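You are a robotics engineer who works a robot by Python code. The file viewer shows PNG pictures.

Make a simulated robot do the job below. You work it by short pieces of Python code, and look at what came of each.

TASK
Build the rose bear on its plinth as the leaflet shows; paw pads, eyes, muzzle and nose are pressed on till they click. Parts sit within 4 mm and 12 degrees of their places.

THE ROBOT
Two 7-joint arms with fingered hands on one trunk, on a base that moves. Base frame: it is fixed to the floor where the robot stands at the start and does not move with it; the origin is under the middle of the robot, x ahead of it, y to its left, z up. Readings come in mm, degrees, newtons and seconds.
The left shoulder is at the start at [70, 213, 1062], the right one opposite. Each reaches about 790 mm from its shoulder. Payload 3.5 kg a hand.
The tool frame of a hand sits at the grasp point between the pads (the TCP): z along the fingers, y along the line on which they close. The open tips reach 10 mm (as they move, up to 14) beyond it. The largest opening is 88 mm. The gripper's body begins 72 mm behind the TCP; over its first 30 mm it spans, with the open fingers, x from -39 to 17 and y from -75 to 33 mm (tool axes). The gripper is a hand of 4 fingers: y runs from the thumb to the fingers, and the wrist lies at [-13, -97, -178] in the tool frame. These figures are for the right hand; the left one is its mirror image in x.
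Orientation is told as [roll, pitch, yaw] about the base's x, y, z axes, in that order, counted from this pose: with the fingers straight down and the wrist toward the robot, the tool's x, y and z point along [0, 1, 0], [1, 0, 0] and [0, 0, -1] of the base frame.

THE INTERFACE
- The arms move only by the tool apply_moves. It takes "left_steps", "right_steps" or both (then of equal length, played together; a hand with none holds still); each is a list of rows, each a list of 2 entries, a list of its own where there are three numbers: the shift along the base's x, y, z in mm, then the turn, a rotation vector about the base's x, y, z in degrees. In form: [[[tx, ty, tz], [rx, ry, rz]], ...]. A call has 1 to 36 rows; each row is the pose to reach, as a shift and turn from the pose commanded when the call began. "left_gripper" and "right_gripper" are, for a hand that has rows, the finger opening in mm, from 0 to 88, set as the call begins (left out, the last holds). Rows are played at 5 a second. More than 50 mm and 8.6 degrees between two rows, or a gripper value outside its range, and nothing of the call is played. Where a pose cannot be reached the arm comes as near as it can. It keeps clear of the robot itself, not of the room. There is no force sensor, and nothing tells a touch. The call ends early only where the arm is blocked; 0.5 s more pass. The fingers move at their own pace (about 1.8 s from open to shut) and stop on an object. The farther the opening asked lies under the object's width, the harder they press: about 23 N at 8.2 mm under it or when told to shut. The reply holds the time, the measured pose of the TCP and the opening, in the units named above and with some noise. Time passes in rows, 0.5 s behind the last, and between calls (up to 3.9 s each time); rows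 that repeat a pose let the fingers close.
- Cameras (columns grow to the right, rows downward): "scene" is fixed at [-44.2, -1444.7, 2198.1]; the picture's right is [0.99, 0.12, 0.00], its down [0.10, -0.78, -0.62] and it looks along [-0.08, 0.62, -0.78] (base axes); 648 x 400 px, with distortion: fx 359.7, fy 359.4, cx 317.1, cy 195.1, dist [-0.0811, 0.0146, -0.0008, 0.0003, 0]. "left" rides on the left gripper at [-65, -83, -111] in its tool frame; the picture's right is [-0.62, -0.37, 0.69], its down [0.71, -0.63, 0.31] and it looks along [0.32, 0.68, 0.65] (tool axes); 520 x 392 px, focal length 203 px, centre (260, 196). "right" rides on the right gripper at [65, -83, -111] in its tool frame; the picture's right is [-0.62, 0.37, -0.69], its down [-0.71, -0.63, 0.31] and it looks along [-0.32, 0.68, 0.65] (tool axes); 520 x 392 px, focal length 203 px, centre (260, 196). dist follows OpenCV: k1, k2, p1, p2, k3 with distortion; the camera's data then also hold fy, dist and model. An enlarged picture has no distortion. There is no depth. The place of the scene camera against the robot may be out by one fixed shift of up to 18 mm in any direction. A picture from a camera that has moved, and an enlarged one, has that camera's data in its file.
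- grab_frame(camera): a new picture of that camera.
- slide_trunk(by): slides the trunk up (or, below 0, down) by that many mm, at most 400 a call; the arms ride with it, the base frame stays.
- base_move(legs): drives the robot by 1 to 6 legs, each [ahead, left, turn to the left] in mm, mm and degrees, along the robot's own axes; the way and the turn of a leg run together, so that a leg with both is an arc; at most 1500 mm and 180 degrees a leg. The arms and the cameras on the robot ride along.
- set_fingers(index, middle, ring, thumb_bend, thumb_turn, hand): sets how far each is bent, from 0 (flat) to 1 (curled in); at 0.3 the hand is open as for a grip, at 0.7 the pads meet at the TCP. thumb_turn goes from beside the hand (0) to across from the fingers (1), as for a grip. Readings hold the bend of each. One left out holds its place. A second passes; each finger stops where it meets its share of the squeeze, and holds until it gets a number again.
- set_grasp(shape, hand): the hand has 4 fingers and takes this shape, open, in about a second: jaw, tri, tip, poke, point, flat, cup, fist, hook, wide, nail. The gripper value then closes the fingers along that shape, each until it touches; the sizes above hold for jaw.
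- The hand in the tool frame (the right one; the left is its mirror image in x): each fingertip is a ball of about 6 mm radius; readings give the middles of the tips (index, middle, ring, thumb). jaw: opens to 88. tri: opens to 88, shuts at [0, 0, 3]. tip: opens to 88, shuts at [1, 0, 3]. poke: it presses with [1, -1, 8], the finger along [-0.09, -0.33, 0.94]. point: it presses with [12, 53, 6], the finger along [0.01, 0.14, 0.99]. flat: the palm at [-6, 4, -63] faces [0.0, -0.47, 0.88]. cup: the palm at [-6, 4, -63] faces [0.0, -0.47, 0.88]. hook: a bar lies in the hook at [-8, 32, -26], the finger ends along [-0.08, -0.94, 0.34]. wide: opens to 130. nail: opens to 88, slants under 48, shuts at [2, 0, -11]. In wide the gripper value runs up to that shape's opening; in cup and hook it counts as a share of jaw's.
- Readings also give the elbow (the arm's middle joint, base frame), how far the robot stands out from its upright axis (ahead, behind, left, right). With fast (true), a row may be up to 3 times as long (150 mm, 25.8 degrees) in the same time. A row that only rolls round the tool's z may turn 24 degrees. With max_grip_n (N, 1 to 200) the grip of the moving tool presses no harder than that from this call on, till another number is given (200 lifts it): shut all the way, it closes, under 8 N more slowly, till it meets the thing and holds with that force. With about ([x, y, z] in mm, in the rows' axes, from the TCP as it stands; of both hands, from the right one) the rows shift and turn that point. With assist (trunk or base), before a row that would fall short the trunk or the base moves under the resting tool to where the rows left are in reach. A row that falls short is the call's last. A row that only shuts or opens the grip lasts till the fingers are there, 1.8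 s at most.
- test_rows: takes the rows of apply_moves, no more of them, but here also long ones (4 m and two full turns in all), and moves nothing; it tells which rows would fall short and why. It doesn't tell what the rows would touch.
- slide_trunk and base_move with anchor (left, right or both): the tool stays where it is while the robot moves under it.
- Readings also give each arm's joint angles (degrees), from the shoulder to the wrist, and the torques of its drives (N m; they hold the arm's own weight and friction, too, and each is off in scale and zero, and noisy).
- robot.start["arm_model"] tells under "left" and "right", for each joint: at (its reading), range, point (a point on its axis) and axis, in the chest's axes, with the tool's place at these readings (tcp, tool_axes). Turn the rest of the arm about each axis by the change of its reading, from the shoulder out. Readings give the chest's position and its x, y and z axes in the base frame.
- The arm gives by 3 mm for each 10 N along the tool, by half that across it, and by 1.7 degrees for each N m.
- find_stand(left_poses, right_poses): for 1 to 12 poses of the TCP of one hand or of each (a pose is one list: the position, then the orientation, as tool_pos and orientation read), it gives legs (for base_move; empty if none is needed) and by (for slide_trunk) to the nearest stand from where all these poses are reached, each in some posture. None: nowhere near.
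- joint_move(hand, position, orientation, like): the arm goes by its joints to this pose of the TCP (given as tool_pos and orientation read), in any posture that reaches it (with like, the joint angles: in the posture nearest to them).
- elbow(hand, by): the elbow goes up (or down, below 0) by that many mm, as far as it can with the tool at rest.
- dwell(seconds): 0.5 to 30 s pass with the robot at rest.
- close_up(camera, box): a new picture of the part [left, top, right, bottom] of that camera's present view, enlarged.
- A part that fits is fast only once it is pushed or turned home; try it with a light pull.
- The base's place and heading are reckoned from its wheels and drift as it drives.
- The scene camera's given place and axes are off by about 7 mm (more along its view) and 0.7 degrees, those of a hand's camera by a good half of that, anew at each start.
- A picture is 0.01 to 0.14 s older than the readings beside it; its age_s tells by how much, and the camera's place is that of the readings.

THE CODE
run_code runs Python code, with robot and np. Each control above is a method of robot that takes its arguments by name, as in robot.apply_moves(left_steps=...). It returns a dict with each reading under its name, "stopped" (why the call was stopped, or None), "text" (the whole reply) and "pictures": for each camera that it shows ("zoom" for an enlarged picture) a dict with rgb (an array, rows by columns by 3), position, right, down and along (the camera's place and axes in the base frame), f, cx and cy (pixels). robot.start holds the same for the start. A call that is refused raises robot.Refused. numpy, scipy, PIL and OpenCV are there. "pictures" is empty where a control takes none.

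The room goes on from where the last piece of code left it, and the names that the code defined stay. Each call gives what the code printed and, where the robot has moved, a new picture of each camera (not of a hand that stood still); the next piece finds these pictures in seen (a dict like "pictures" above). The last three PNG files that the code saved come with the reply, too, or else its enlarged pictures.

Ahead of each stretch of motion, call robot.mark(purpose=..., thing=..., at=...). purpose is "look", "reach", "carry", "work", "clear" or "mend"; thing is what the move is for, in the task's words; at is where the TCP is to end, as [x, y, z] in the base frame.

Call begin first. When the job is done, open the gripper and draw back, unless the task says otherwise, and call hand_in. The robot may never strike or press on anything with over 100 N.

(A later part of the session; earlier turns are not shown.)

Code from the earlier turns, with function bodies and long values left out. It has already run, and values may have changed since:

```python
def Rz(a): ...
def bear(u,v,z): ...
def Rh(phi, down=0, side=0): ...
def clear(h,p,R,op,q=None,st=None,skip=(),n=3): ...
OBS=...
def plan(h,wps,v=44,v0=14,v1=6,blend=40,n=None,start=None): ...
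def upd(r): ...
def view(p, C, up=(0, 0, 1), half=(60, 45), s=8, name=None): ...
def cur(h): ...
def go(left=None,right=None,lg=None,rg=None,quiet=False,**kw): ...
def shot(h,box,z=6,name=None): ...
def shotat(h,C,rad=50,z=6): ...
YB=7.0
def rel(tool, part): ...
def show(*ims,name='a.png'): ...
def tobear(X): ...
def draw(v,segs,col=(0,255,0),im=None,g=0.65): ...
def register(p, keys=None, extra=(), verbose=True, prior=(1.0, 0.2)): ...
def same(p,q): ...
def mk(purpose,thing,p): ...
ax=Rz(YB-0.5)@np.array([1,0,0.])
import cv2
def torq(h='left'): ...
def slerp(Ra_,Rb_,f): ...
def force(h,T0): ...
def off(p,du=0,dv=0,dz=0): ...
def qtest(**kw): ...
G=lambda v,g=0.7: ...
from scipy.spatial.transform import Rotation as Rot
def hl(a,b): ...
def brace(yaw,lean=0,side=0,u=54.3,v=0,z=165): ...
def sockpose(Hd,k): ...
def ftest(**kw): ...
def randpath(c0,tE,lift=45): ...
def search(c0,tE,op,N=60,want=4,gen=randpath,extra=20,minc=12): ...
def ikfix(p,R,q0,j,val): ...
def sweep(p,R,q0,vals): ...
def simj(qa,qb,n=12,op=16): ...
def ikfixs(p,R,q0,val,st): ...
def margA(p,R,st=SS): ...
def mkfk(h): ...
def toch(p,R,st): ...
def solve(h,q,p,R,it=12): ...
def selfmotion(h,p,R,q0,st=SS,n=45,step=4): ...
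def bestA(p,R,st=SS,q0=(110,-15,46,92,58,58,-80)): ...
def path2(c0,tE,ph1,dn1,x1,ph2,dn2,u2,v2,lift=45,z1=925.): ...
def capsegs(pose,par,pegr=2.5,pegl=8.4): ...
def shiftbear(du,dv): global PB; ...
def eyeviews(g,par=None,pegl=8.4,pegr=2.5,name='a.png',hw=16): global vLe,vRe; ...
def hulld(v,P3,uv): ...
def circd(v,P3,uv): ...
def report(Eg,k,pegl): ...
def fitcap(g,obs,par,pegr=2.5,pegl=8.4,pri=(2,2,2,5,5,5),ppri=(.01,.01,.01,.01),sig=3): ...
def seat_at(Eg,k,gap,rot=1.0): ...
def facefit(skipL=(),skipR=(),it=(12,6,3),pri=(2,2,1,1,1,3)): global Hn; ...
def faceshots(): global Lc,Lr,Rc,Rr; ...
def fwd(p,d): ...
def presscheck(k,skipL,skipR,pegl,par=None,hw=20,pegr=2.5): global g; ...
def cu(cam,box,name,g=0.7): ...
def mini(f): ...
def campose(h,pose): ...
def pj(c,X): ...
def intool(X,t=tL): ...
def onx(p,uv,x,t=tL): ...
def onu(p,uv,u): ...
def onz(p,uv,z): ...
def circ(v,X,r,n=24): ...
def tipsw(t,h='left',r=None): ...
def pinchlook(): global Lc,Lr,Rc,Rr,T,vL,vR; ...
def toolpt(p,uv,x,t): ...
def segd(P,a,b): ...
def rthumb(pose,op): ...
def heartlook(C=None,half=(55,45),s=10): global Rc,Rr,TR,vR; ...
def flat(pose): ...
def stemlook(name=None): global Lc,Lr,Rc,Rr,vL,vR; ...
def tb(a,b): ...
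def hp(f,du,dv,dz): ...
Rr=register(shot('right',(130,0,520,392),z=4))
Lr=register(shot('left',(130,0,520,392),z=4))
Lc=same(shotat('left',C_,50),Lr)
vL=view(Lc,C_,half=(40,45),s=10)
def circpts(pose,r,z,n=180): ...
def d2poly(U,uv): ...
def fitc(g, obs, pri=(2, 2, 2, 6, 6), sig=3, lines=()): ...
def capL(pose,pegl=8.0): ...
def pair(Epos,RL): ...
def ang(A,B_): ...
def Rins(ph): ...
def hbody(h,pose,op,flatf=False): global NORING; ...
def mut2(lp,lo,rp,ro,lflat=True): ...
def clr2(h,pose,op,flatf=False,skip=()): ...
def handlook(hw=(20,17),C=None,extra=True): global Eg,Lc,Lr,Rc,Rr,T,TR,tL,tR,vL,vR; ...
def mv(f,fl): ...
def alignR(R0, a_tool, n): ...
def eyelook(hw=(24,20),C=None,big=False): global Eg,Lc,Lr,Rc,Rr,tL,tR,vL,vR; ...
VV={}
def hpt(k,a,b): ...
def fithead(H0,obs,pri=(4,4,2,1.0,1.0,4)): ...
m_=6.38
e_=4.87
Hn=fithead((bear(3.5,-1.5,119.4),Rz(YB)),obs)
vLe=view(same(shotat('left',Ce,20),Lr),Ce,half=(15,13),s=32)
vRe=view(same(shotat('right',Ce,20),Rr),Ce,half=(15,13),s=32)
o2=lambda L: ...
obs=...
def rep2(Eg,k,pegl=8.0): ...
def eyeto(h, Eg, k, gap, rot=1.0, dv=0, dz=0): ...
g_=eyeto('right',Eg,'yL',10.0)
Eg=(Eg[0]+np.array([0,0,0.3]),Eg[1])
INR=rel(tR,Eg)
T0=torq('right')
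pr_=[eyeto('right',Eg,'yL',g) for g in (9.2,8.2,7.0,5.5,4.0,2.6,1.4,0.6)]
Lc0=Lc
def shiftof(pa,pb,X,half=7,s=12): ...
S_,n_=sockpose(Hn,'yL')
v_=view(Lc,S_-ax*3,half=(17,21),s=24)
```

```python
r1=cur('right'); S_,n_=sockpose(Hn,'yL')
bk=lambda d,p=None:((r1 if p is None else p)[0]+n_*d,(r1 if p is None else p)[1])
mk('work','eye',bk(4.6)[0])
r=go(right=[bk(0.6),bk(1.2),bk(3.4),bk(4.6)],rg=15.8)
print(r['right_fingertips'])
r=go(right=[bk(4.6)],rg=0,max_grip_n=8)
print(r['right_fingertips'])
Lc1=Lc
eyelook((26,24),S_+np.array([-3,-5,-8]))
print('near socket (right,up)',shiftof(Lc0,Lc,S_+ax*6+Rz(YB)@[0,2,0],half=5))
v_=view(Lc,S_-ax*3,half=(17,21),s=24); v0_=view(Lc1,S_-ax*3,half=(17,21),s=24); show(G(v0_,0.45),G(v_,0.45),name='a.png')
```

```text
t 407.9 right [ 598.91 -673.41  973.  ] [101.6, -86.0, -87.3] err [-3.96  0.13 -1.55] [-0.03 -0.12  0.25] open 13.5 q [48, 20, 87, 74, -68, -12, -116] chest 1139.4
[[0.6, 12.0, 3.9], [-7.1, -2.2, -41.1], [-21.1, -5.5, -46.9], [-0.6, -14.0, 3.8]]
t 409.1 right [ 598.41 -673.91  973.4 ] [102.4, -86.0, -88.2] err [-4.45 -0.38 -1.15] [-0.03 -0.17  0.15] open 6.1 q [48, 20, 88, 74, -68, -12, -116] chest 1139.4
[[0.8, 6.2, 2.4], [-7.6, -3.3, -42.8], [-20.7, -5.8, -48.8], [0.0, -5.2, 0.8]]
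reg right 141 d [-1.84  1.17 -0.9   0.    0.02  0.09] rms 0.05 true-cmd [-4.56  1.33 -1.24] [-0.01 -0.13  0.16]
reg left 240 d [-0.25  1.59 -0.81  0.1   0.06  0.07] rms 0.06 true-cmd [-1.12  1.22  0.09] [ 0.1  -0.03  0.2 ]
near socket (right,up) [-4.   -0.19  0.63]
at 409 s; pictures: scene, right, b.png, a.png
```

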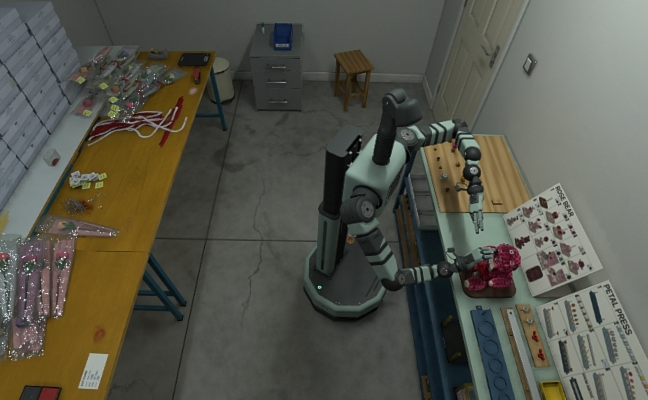

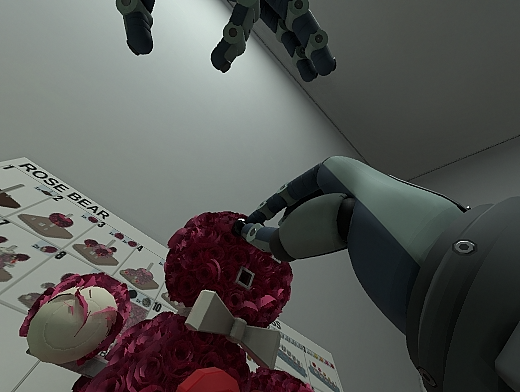

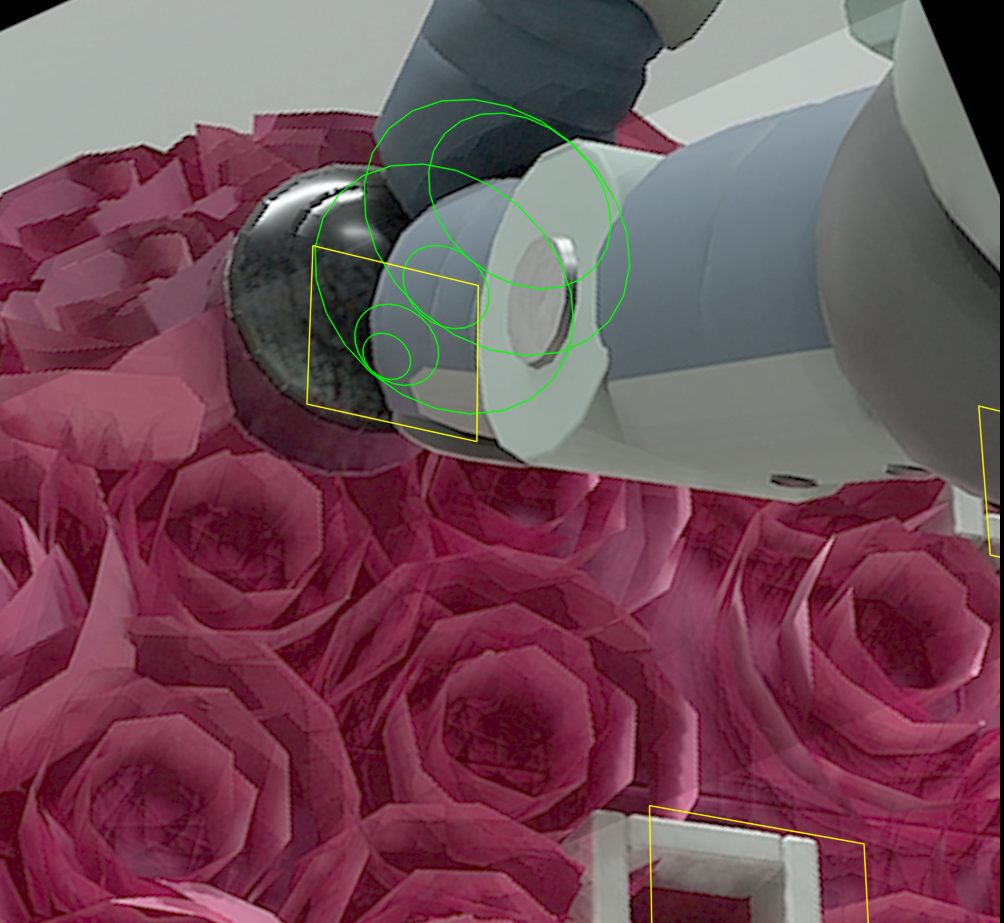

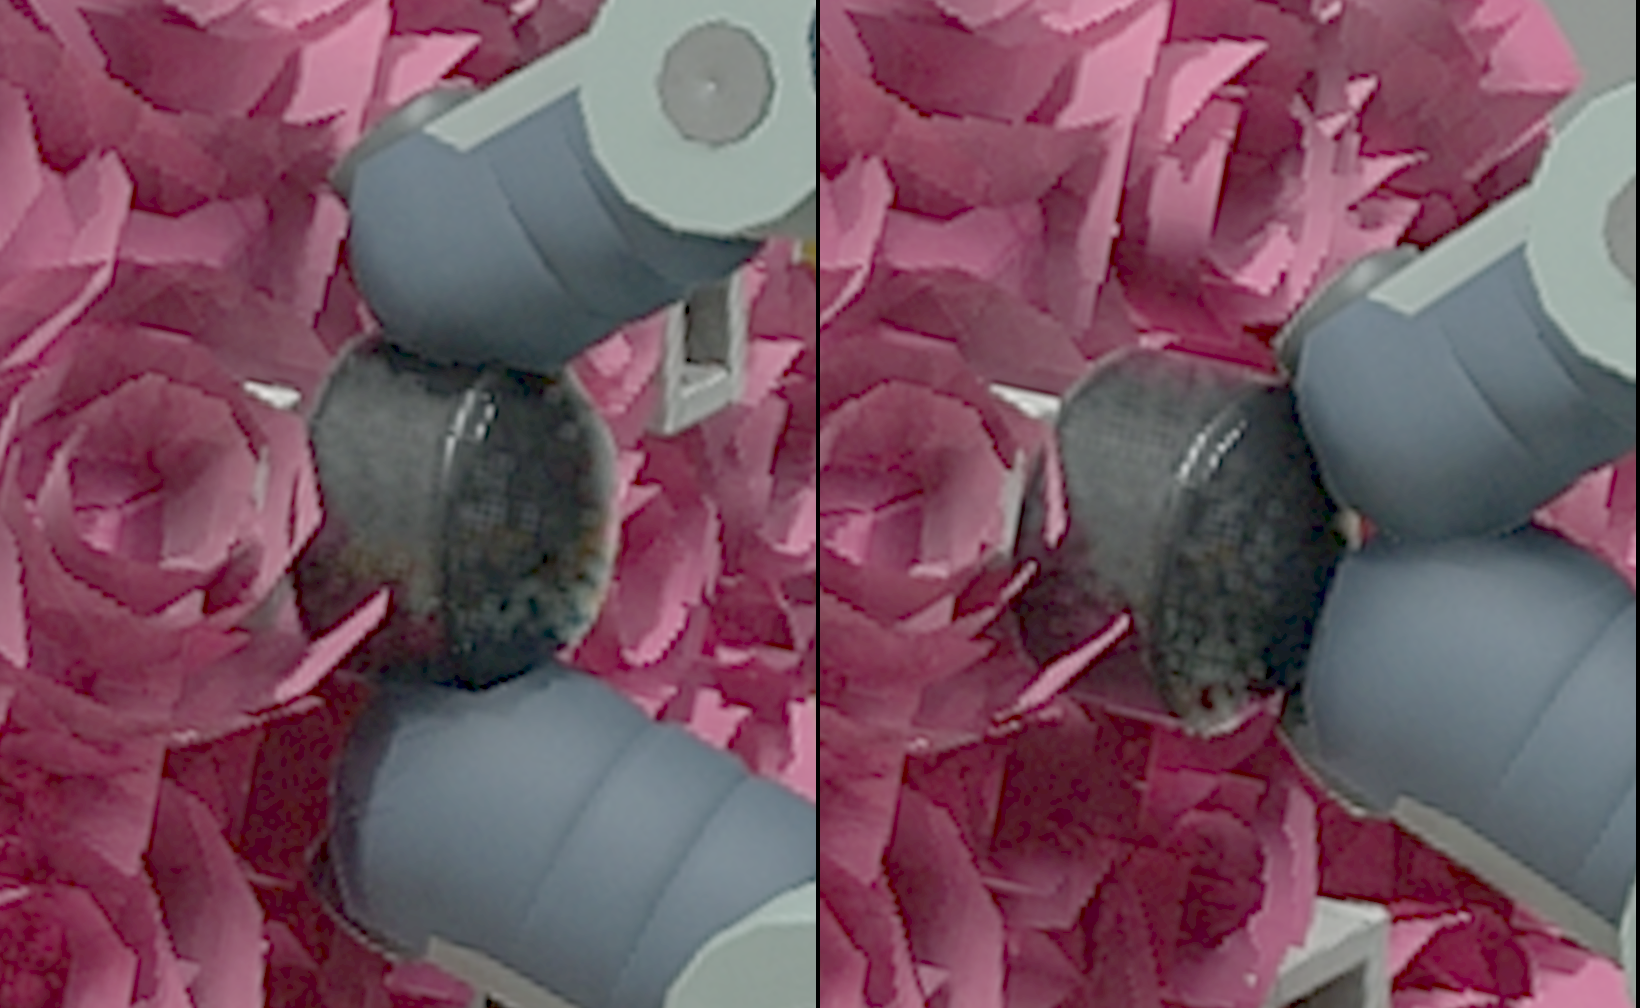

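```python
def sockviews(H0,keys=('yL','m','yR'),hw=12,s=25):
    global VV
    VV={}; ims=[];ims2=[]
    for k in keys:
        X=sockpose(H0,k)[0]
        a=view(same(shotat('left',X,hw*1.3),Lr),X,half=(hw,hw),s=s); b=view(same(shotat('right',X,hw*1.3),Rr),X,half=(hw,hw),s=s)
        VV['L'+k]=a; VV['R'+k]=b; ims.append(G(a,0.55)); ims2.append(G(b,0.55))
    show(*ims,name='a.png'); show(*ims2,name='b.png')
Hg=(Hn[0]+ax*1.5,Rz(-4)@Hn[1])
sockviews(Hg)
```

```text
at 409 s; pictures: a.png, b.png
```

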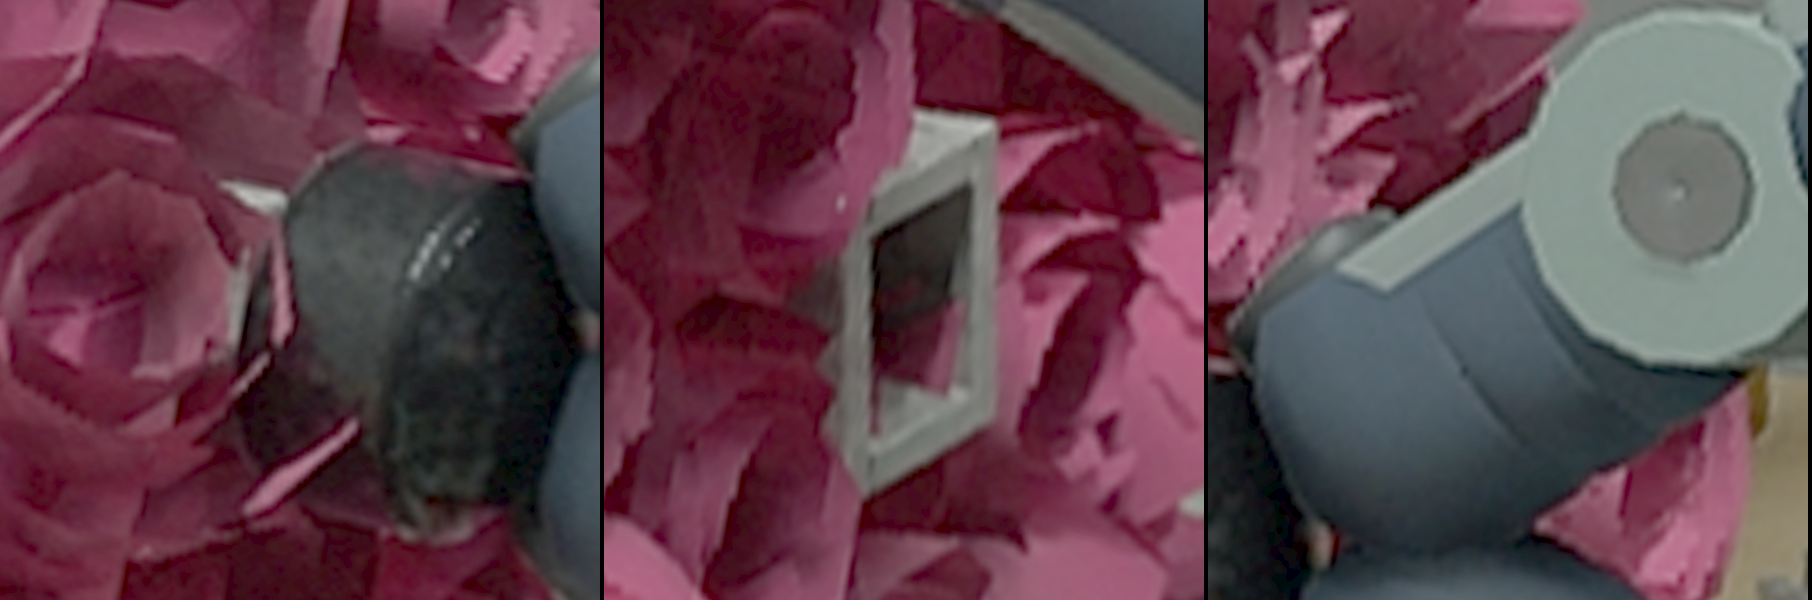

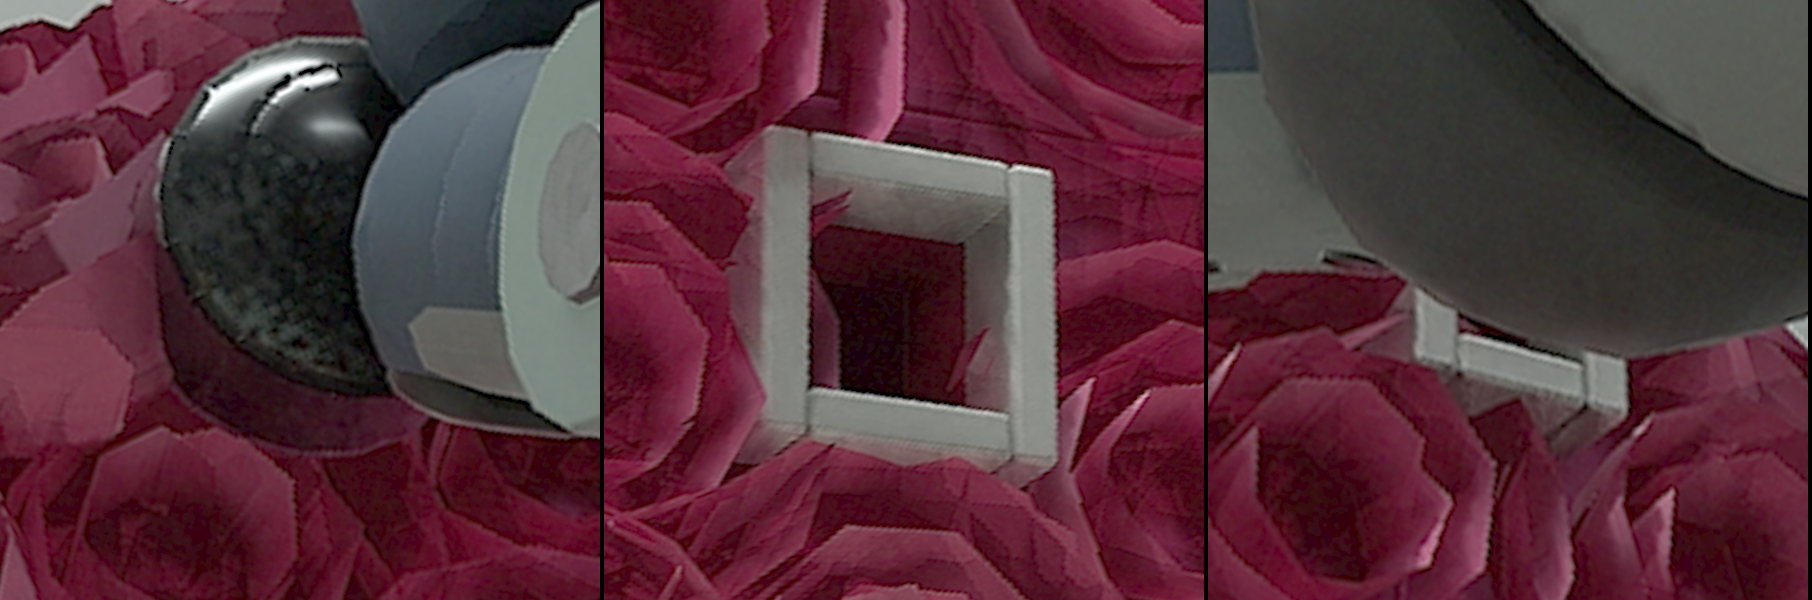

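```python
obs=[(VV['Rm'],hpt('m',m_,m_),(162,126)),(VV['Rm'],hpt('m',-m_,m_),(449,171)),(VV['Rm'],hpt('m',-m_,-m_),(454,459)),(VV['Rm'],hpt('m',m_,-m_),(159,421)),
 (VV['Lm'],hpt('m',-m_,m_),(392,120)),(VV['Lm'],hpt('m',-m_,-m_),(392,418)),(VV['Lm'],hpt('m',m_,-m_),(259,497)),
 (VV['RyR'],hpt('yR',-e_,-e_),(419,413)),(VV['RyR'],hpt('yR',e_,-e_),(208,356))] if False else None
MH=6.38; EH=4.87
obs=[(VV['Rm'],hpt('m',MH,MH),(162,126)),(VV['Rm'],hpt('m',-MH,MH),(449,171)),(VV['Rm'],hpt('m',-MH,-MH),(454,459)),(VV['Rm'],hpt('m',MH,-MH),(159,421)),
 (VV['Lm'],hpt('m',-MH,MH),(392,120)),(VV['Lm'],hpt('m',-MH,-MH),(392,418)),(VV['Lm'],hpt('m',MH,-MH),(259,497)),
 (VV['RyR'],hpt('yR',-EH,-EH),(419,413)),(VV['RyR'],hpt('yR',EH,-EH),(208,356))]
Hprev=Hn
Hn=fithead((bear(3.6,0,119.8),Rz(YB-2)),obs,pri=(2,0.7,0.5,0.5,1.0,4))
def hrep(): print('head',np.round(tobear(Hn[0]),2),np.round(Rot.from_matrix(Rz(YB).T@Hn[1]).as_euler('xyz',degrees=True),2))
hrep(); S_,n_=sockpose(Hn,'yL'); print('socket',tobear(S_))
g=(S_+n_*1.5,Eg[1])
obs=[(VV['LyL'],7.36,0.2,[(340,150),(290,200),(255,280),(237,370),(243,440),(265,480)]),(VV['LyL'],7.36,6.6,[(480,185),(425,235),(392,330),(378,430),(392,505),(425,540)]),
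 (VV['RyL'],7.36,0.2,[(165,350),(200,405),(260,445),(330,457),(400,440)]),(VV['RyL'],7.36,6.6,[(160,190),(170,250),(215,325),(290,380),(360,397),(185,110),(240,55),(320,36)])]
Eg=fitc(g,obs,pri=(3,3,3,15,15),sig=4); rep2(Eg,'yL')
TR=tipsw(tR,'right'); print('tips rel socket',[np.round((TR[i]-S_)@Hn[1],1) for i in (0,3)],'apex',np.round((Eg[0]+Eg[1][:,2]*10.1-S_)@Hn[1],1))
show(draw(VV['LyL'],capL(Eg)),draw(VV['RyL'],capL(Eg)),name='a.png')
```

```text
x [-0.63 -0.24  0.25 -0.41 -1.19 -0.81] sd [0.31 0.46 0.32 0.24 0.52 0.65] res mm [-0.03 -0.39  0.08 -0.32  0.    0.17 -0.08  0.14  0.46 -0.23  0.21 -0.22 -0.43  0.35 -0.03  0.16 -0.12  0.21]
head [  2.97  -0.24 120.05] [-0.4  -1.19 -2.8 ]
socket [-33.1   22.93 177.71]
x [ 0.27 -0.08 -0.95  6.54 -7.01] sd [0.17 0.14 0.12 0.96 1.29] res [-0.3  0.4  0.   0.4  0.8  0.7 -0.1  1.5 -0.6 -0.6  0.   1.6 -3.4 -0.9  0.5  0.7  0.3 -0.  -0.5 -0.5  0.3  0.8  0.4  1.7  1.4]
underside [-0.54 -0.19 -0.11] peg tip [ 7.41 -0.6   0.69] tilt (v,z) deg [-3.   5.7]
tips rel socket [array([-14.6,  -5.7,   5.7]), array([-16.2,  -6. ,  -5.8])] apex [-10.6   0.3  -1.1]
at 409 s; pictures: a.png
```

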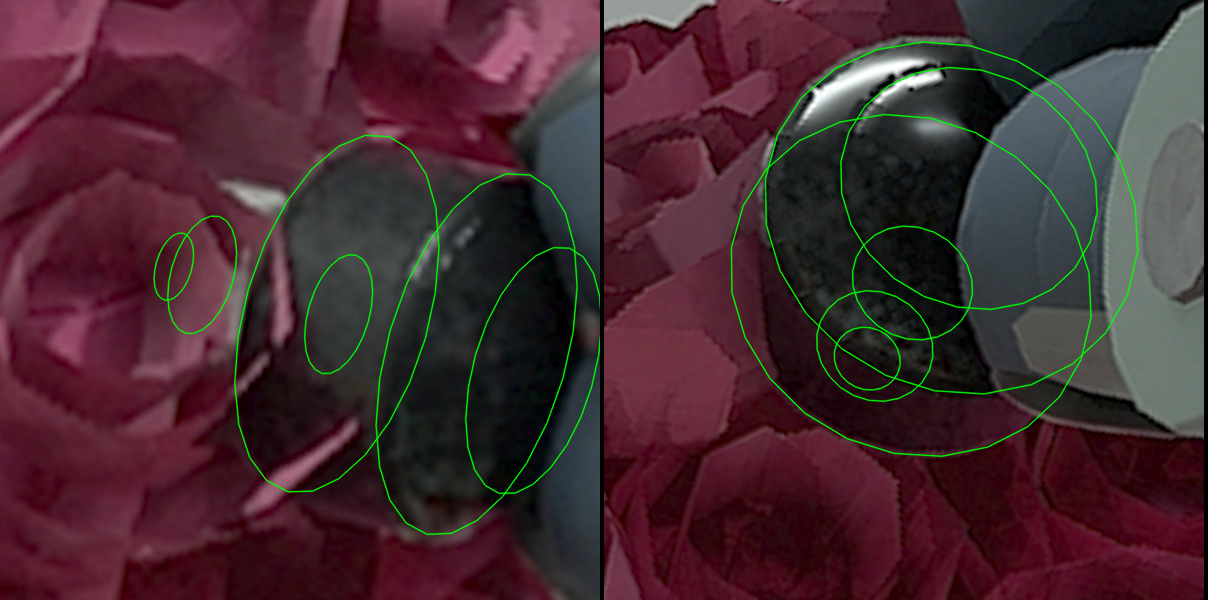

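```python
def shiftOBS():
    OBS['head']=('ell',bear(4.5,-0.5,163),(49,56,47),YB)
shiftOBS()
r1=cur('right'); c1=cur('left')
R_a=off(r1,-38,-14,18)
BR2=brace(42,0,-12,u=61,v=3,z=167)
PB2=off(BR2,13,0,0)
NORING=False
way=[(bear(-80,-60,238),slerp(r1[1],BR2[1],0.55)),off(PB2,-4,-22,58),PB2]
p2=plan('right',way,v=40,v0=10,v1=5,start=R_a)
print(len(p2),qtest(right=plan('right',[R_a],v=20)+p2+[BR2]))
print([clear('right',b[0],b[1],88,n=1)[0][:2] for b in [R_a]+p2])
print(clear('right',BR2[0],BR2[1],88,n=3), np.round(tobear(BR2[0]+BR2[1]@np.array([0,-50,1]))))
NORING=True
Rq=Rh(90,0)
LPRE=(S_-ax*40,Rq)
pl=plan('left',[(bear(-100,85,195),slerp(c1[1],Rq,0.6)),LPRE],v=35,v0=8,v1=6)
k0=len(p2)-len(pl); print(len(pl),k0)
pl2=[c1]*k0+pl
print(qtest(left=[c1]*4+pl2,right=plan('right',[R_a],n=4)+p2))
print([mut2(a,88,b,88,False)[0] for a,b in zip(pl2,p2)],[clr2('left',a,30)[0] for a in pl])
```

```text
18 (True, 'test: every row is in reach')
[(27.1, 'bow'), (28.9, 'bow'), (32.5, 'bow'), (38.9, 'head'), (45.1, 'head'), (52.6, 'head'), (61.2, 'head'), (66.8, 'head'), (66.5, 'head'), (59.6, 'head'), (47.3, 'head'), (37.2, 'head'), (31.3, 'head'), (30.1, 'head'), (32.7, 'head'), (24.2, 'head'), (13.4, 'head'), (6.0, 'earsR'), (1.7, 'earsR')]
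[(1.6, 'head', 0), (1.7, 'earsR', 20), (45.4, 'earsL', 3)] [-10. -67. 169.]
13 5
(True, 'test: every row is in reach')
[72.9, 77.1, 85.1, 93.7, 102.3, 109.7, 115.1, 117.2, 119.7, 117.2, 110.3, 105.7, 102.6, 103.8, 87.2, 63.2, 50.8, 45.7] [94.1, 92.7, 90.1, 87.7, 82.3, 77.2, 70.4, 59.8, 46.3, 33.6, 25.3, 21.6, 20.0]
at 409 s; pictures: scene
```

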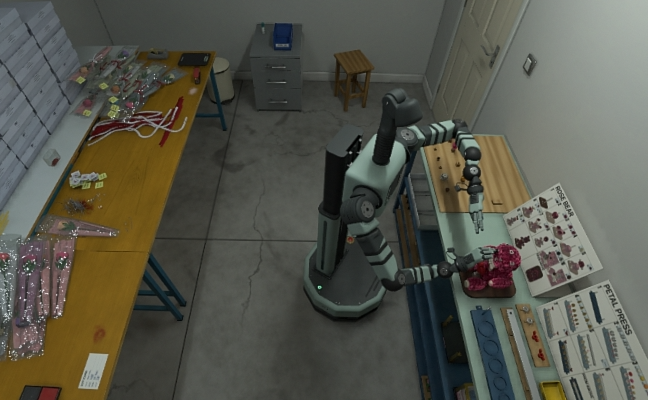

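```python
for k in ('earsL','earsR'):
    o=OBS[k]; OBS[k]=('box',Hn[0]+Rz(YB)@np.array([0,39.4 if k=='earsL' else -39.4,70.6]),o[2],YB)
NORING=False
for yw,ln,v_ in [(40,0,-2.5),(46,0,-1),(50,0,0),(50,0,3),(55,0,3)]:
    b=brace(yw,ln,-12,u=61,v=v_,z=167); print(yw,ln,v_,clear('right',b[0],b[1],88,n=3),clear('right',*off(b,13,0,0),88,n=2),clear('right',*off(b,-9,0,0),88,n=3)[1:],np.round(tobear(campose('right',b)['position'])))
NORING=True
```

```text
40 0 -2.5 [(1.5, 'head', 0), (5.0, 'earsR', 20), (45.6, 'earsL', 3)] [(3.9, 'earsR', 20), (6.2, 'head', 20)] [(10.3, 'earsR', 20), (39.2, 'earsL', 2)] [-94. -24. 265.]
46 0 -1 [(1.4, 'head', 0), (9.0, 'earsR', 20), (45.5, 'earsL', 2)] [(9.1, 'earsR', 20), (10.7, 'head', 20)] [(10.8, 'earsR', 20), (38.6, 'earsL', 2)] [-91. -39. 265.]
50 0 0 [(1.4, 'head', 0), (12.2, 'earsR', 20), (45.1, 'earsL', 2)] [(13.1, 'earsR', 20), (13.8, 'head', 20)] [(12.5, 'earsR', 20), (38.3, 'earsL', 2)] [-88. -48. 265.]
50 0 3 [(1.5, 'head', 0), (9.3, 'earsR', 20), (43.4, 'earsL', 2)] [(10.3, 'earsR', 20), (11.5, 'head', 20)] [(9.7, 'earsR', 20), (36.3, 'earsL', 2)] [-88. -45. 265.]
55 0 3 [(1.4, 'head', 0), (14.0, 'earsR', 20), (43.8, 'earsL', 2)] [(14.4, 'head', 0), (17.0, 'earsR', 20)] [(14.0, 'earsR', 20), (36.8, 'earsL', 2)] [-83. -58. 265.]
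at 409 s; pictures: none, as the robot has not moved
```

```python
BR2=brace(48,0,-12,u=61,v=1,z=167); PB2=off(BR2,12,0,0)
way=[(bear(-80,-60,238),slerp(r1[1],BR2[1],0.55)),off(PB2,-4,-22,58),PB2]
p2=plan('right',way,v=40,v0=10,v1=5,start=R_a)
p1=plan('right',[off(r1,-10,-1,1),R_a],v=22,v0=4,v1=8,blend=8)
k0=len(p2)-len(pl); pl2=[c1]*k0+pl
ok=qtest(left=[c1]*len(p1)+pl2,right=p1+p2); print(ok); assert ok[0]
mk('clear','eye',R_a[0])
r=go(right=p1)
Lr=register(shot('left',(200,100,520,392),z=4)); Lc2=same(shotat('left',S_,30),Lr)
r=upd(robot.set_grasp(shape='jaw',hand='right'))
r=upd(robot.set_grasp(shape='tip',hand='left')); NORING=True
print(r['left_bend'],r['right_bend'],r['left_fingertips'])
Lr=register(shot('left',(200,100,520,392),z=4)); Lc3=same(shotat('left',S_,30),Lr)
show(G(view(Lc,S_-ax*3,half=(14,14),s=22),0.45),G(view(Lc2,S_-ax*3,half=(14,14),s=22),0.45),G(view(Lc3,S_-ax*3,half=(14,14),s=22),0.45),name='a.png')
```

```text
(True, 'test: every row is in reach')
t 410.6 right [ 564.09 -692.17  991.2 ] [101.6, -86.1, -87.5] err [-2.23 -1.17 -1.35] [-0.13 -0.12  0.05] open 0.0 q [50, 29, 84, 88, -69, -9, -120] chest 1139.4
reg left 242 d [-0.25  1.59 -0.81  0.1   0.07  0.08] rms 0.06 true-cmd [-0.96  1.3   0.05] [ 0.1  -0.01  0.21]
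[0.32, 0.92, 0.94, 0.33, 0.97] [0.3, 0.3, 0.3, 0.35, 0.97] [[-1.7, 48.0, 2.5], [7.5, -3.1, -38.5], [20.8, -5.3, -45.0], [0.9, -48.7, 1.8]]
reg left 184 d [-0.23  1.54 -0.87  0.1   0.06  0.08] rms 0.06 true-cmd [-1.02  1.25 -0.01] [ 0.1  -0.02  0.2 ]
at 421 s; pictures: scene, right, left, a.png
```

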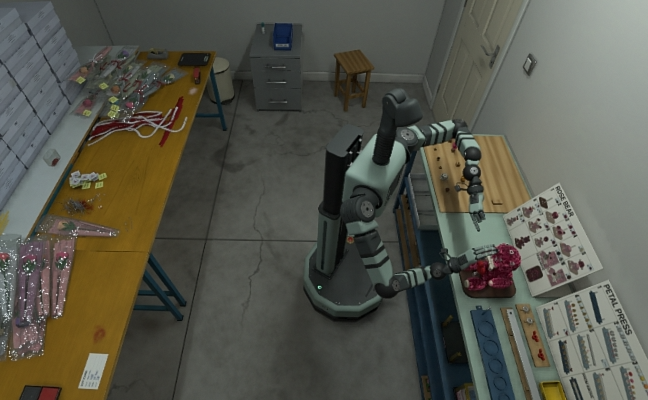

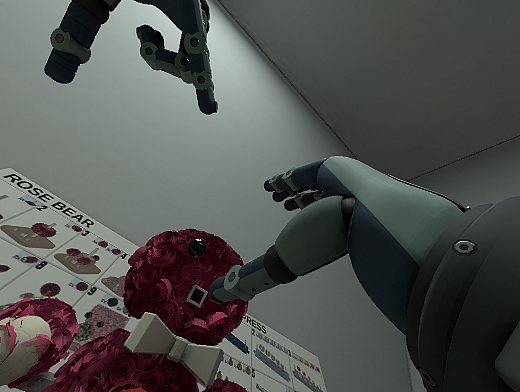

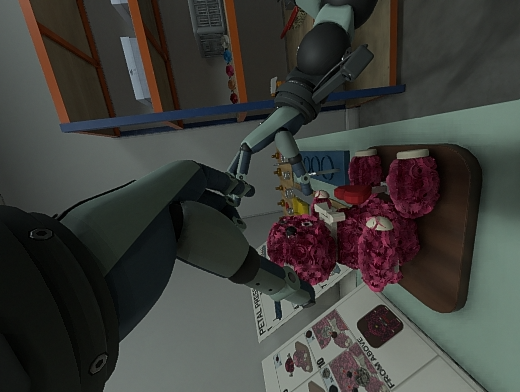

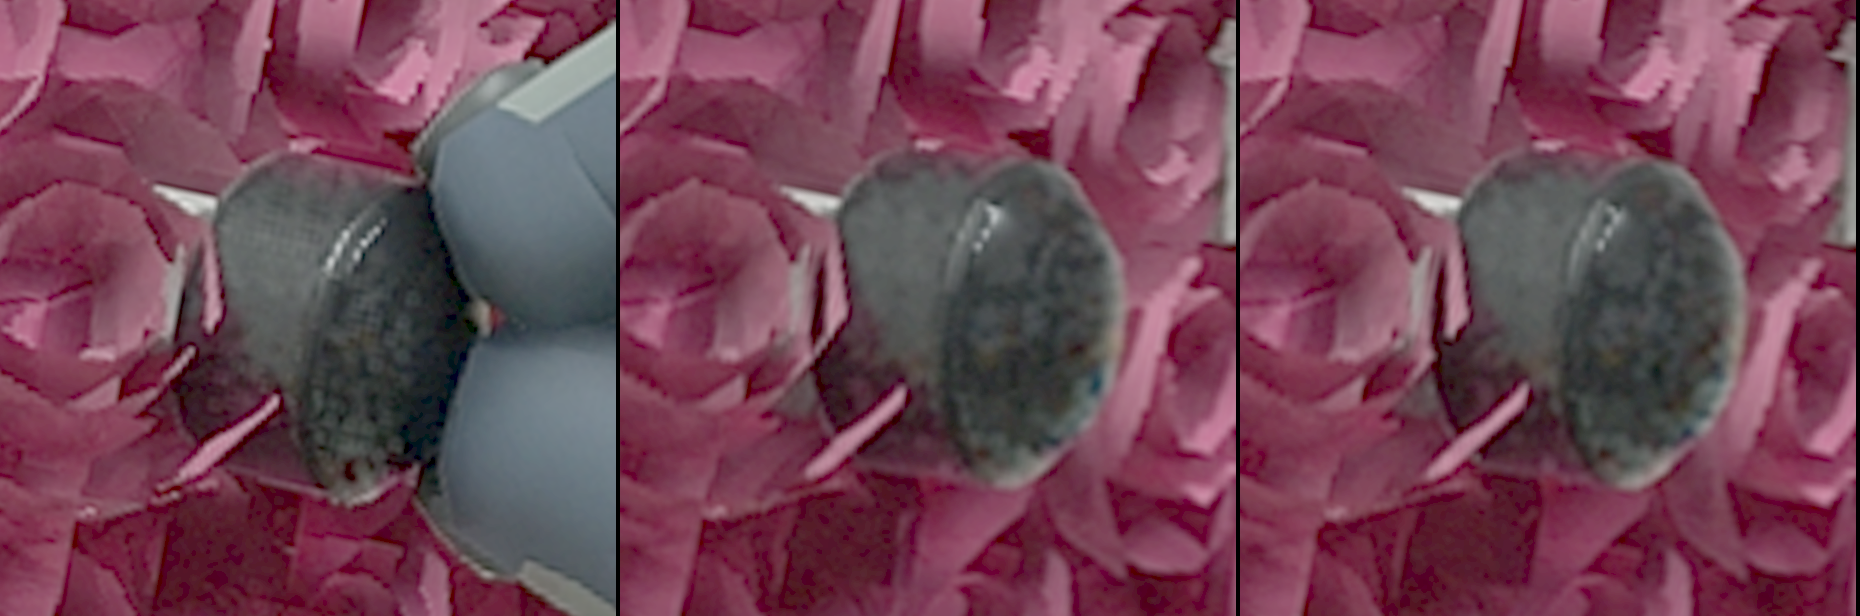

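```python
mk('reach','eye',LPRE[0])
r=go(left=pl2,right=p2,lg=0,max_grip_n=22)
print(r['left_fingertips'],r['right_fingertips'])
faceshots()
tL=Lr['tool']; tR=Rr['tool']
sockviews(Hn)
```

```text
t 426.3 left [ 574.09 -669.72  972.6 ] [89.9, 0.1, -85.1] err [-0.97 -1.08 -1.6 ] [ 0.09  0.11 -0.16] open 0.0 q [104, 3, 39, 110, -27, 92, -156] chest 1138.5
t 426.3 right [ 693.93 -720.77  964.9 ] [-11.9, -0.2, 52.8] err [-2.24 -1.79 -1.67] [ 0.22 -0.04 -0.26] open 81.2 q [99, -8, 42, 20, 15, -55, -90] chest 1138.5
[[-3.5, -11.4, -2.7], [7.1, -3.4, -44.0], [20.4, -5.5, -50.7], [5.2, 5.6, -1.9]] [[4.8, 49.2, 2.1], [-8.7, 49.7, 3.3], [-23.0, 49.7, 0.0], [-0.3, -50.0, 1.5]]
reg right 268 d [ 0.72  1.53 -0.97  0.01  0.02  0.17] rms 0.07 true-cmd [-0.46  0.83 -1.4 ] [ 0.32 -0.   -0.  ]
reg left 152 d [-0.43  0.64 -0.5   0.12  0.01  0.04] rms 0.1 true-cmd [-1.    0.   -1.63] [ 0.23  0.12 -0.09]
at 463 s; pictures: scene, right, left, a.png, b.png
```

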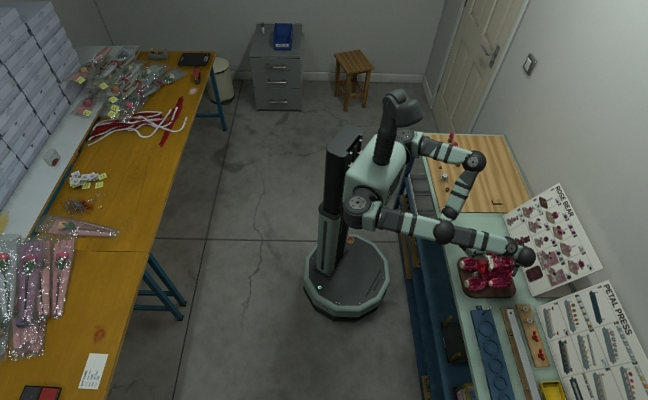

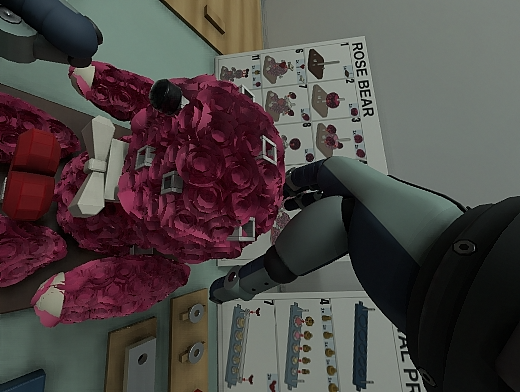

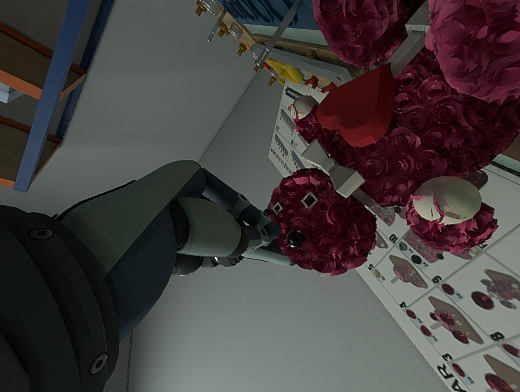

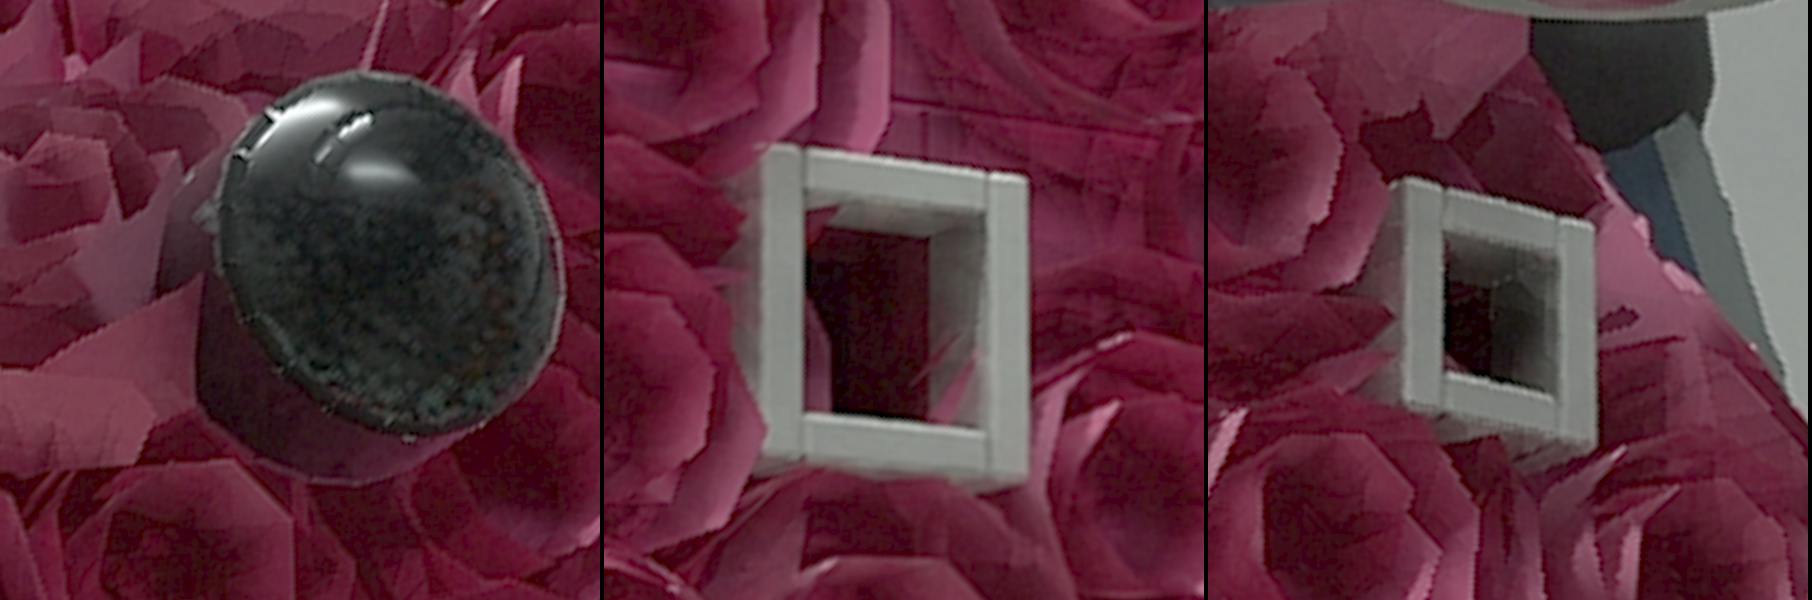

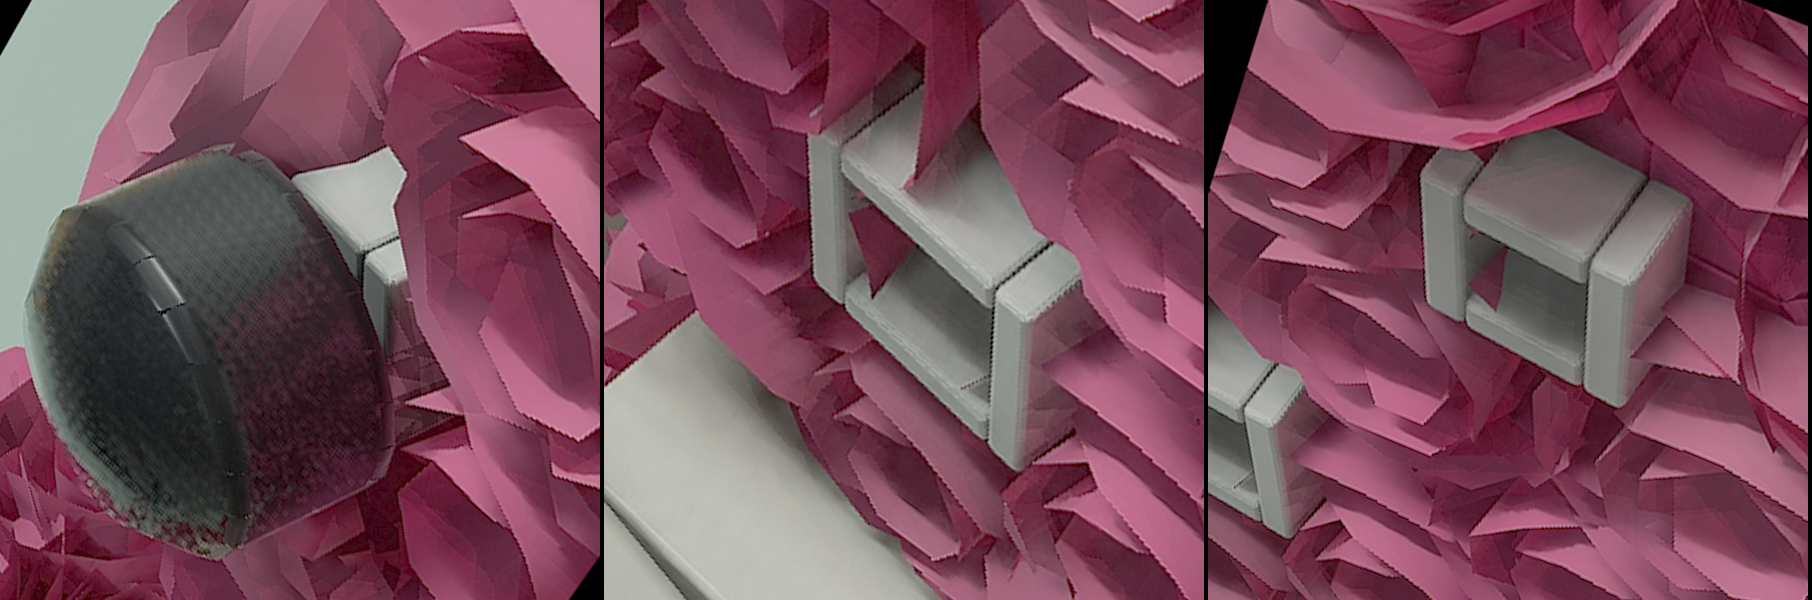

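```python
obs=[(VV['Lm'],hpt('m',MH,MH),(162,143)),(VV['Lm'],hpt('m',-MH,MH),(425,177)),(VV['Lm'],hpt('m',-MH,-MH),(425,474)),(VV['Lm'],hpt('m',MH,-MH),(158,453)),
 (VV['LyR'],hpt('yR',EH,EH),(195,177)),(VV['LyR'],hpt('yR',-EH,EH),(387,224)),(VV['LyR'],hpt('yR',-EH,-EH),(387,445)),(VV['LyR'],hpt('yR',EH,-EH),(194,402)),
 (VV['Rm'],hpt('m',MH,-MH),(209,277)),(VV['Rm'],hpt('m',-MH,MH),(424,320)),(VV['Rm'],hpt('m',-MH,-MH),(415,472)),
 (VV['RyR'],hpt('yR',EH,EH),(213,172)),(VV['RyR'],hpt('yR',EH,-EH),(218,298)),(VV['RyR'],hpt('yR',-EH,EH),(417,280)),(VV['RyR'],hpt('yR',-EH,-EH),(412,408)),
 (VV['RyL'],hpt('yL',-EH,EH),(385,280)),(VV['RyL'],hpt('yL',-2.87,EH),(362,257))]
Hn=fithead(Hn,obs,pri=(2,2,1,0.7,1.0,3)); hrep()
S_,n_=sockpose(Hn,'yL')
g=(S_+n_*1.0,alignR(Eg[1],np.array([0,0,1.]),n_))
obs=[(VV['LyL'],7.36,0.2,[(200,405),(250,455),(340,485),(420,470)]),(VV['LyL'],7.36,6.6,[(215,230),(240,310),(320,400),(410,438),(500,415),(563,280),(520,160),(440,88),(360,71),(275,105)]),
 (VV['RyL'],7.36,0.2,[(250,150),(300,190),(345,260),(380,350),(392,440),(378,480)]),(VV['RyL'],7.36,6.6,[(105,207),(155,265),(205,355),(235,450),(240,520),(215,558)])]
Eg=fitc(g,obs,pri=(3,3,3,15,15),sig=4); rep2(Eg,'yL')
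show(draw(VV['LyL'],capL(Eg)),draw(VV['RyL'],capL(Eg)),name='a.png')
print('right index tip',np.round(tobear(tipsw(tR,'right')[0]),1))
```

```text
x [ 0.23 -0.1  -0.62  0.12  0.56 -0.11] sd [0.15 0.2  0.13 0.14 0.18 0.23] res mm [-0.12 -0.33  0.07 -0.27  0.11  0.18 -0.06  0.02 -0.03 -0.14 -0.03 -0.09 -0.01  0.21 -0.08  0.22  0.04 -0.   -0.02 -0.01  0.09  0.05 -0.24 -0.07 -0.06  0.15
  0.14  0.06  0.06 -0.02  0.12  0.17 -0.11 -0.13]
head [  3.2   -0.34 119.43] [-0.28 -0.63 -2.92]
x [ 0.77 -0.11  0.35 -0.95 -3.59] sd [0.15 0.12 0.08 0.89 0.91] res [-0.1  0.8  0.6  0.8  0.4 -0.8 -0.7  1.4  1.3 -0.2 -0.2  1.3  1.2 -0.3  0.8  0.6  0.9  1.   0.4 -1.4  0.2 -1.1 -0.3 -0.3 -0.8 -0.1]
underside [-1.35 -0.76 -0.16] peg tip [ 6.63 -1.25 -0.33] tilt (v,z) deg [-3.5 -1.2]
right index tip [ 72.2   1.9 165.9]
at 463 s; pictures: a.png
```

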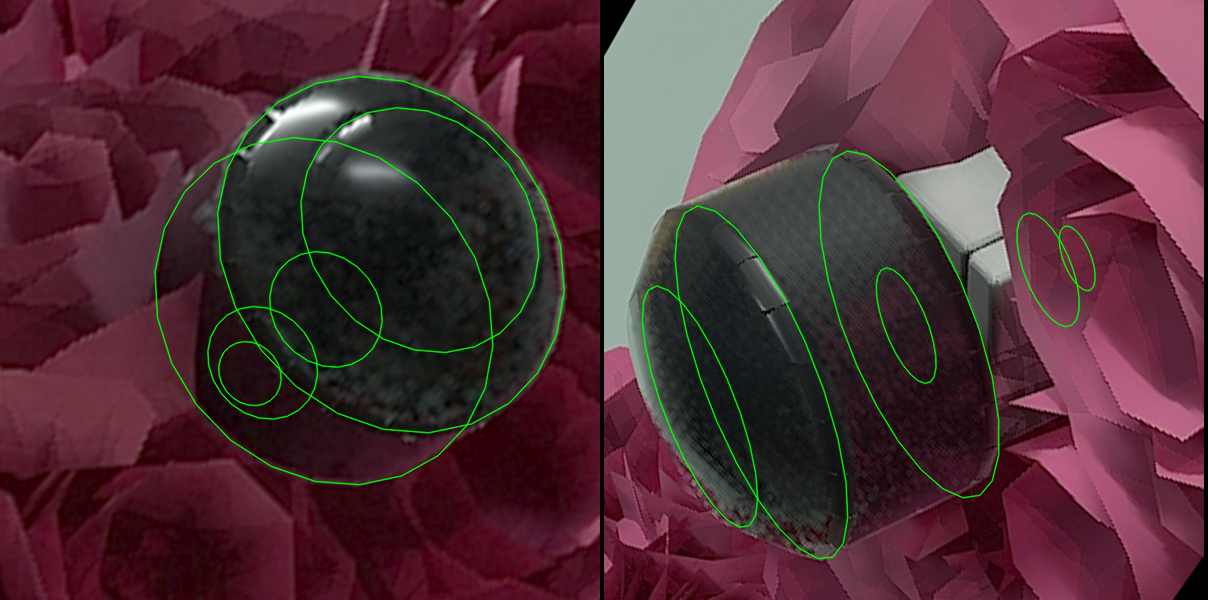

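```python
c1=cur('left'); r1=cur('right')
Rq2=alignR(Rq,np.array([0,0,1.]),-n_)
def lpose(underside,zc,R_=None,tp=(-0.5,0,3.3)):
    # left command that puts the fingertip centres zc in front of the cap's underside
    R_=Rq2 if R_ is None else R_
    eL=tL[0]-cur('left')[0]
    return (underside+n_*zc-R_@np.array(tp)-eL,R_)
La=lpose(Eg[0],22)
pl=plan('left',[La],v=6,v0=3,v1=2); Rb_=off(r1,-9,0,0)
pr_=plan('right',[Rb_],n=len(pl)); print(len(pl),qtest(left=pl,right=pr_))
mk('reach','eye',La[0])
r=go(left=pl,right=pr_,lg=14)
print(r['left_fingertips'],r['right_fingertips'],r['time_s'])
```

```text
4 (True, 'test: every row is in reach')
t 467.1 left [ 590.28 -668.05  973.6 ] [90.3, 0.0, -87.7] err [ 0.15 -1.14 -2.05] [-0.03  0.33  0.16] open 16.0 q [108, 3, 35, 109, -28, 88, -152] chest 1138.5
t 467.1 right [ 685.02 -720.31  965.7 ] [-11.9, -0.3, 52.8] err [-2.18 -0.5  -0.87] [ 0.3  -0.1  -0.26] open 79.0 q [104, -2, 47, 34, 20, -47, -93] chest 1138.5
[[-0.4, 12.7, 2.7], [7.6, -3.1, -40.4], [21.2, -6.3, -46.4], [0.0, -14.1, 2.2]] [[5.5, 50.5, 2.3], [-8.7, 49.7, 3.3], [-23.0, 49.7, 0.0], [-0.3, -50.0, 1.5]] 467.1
at 467 s; pictures: scene, right, left
```

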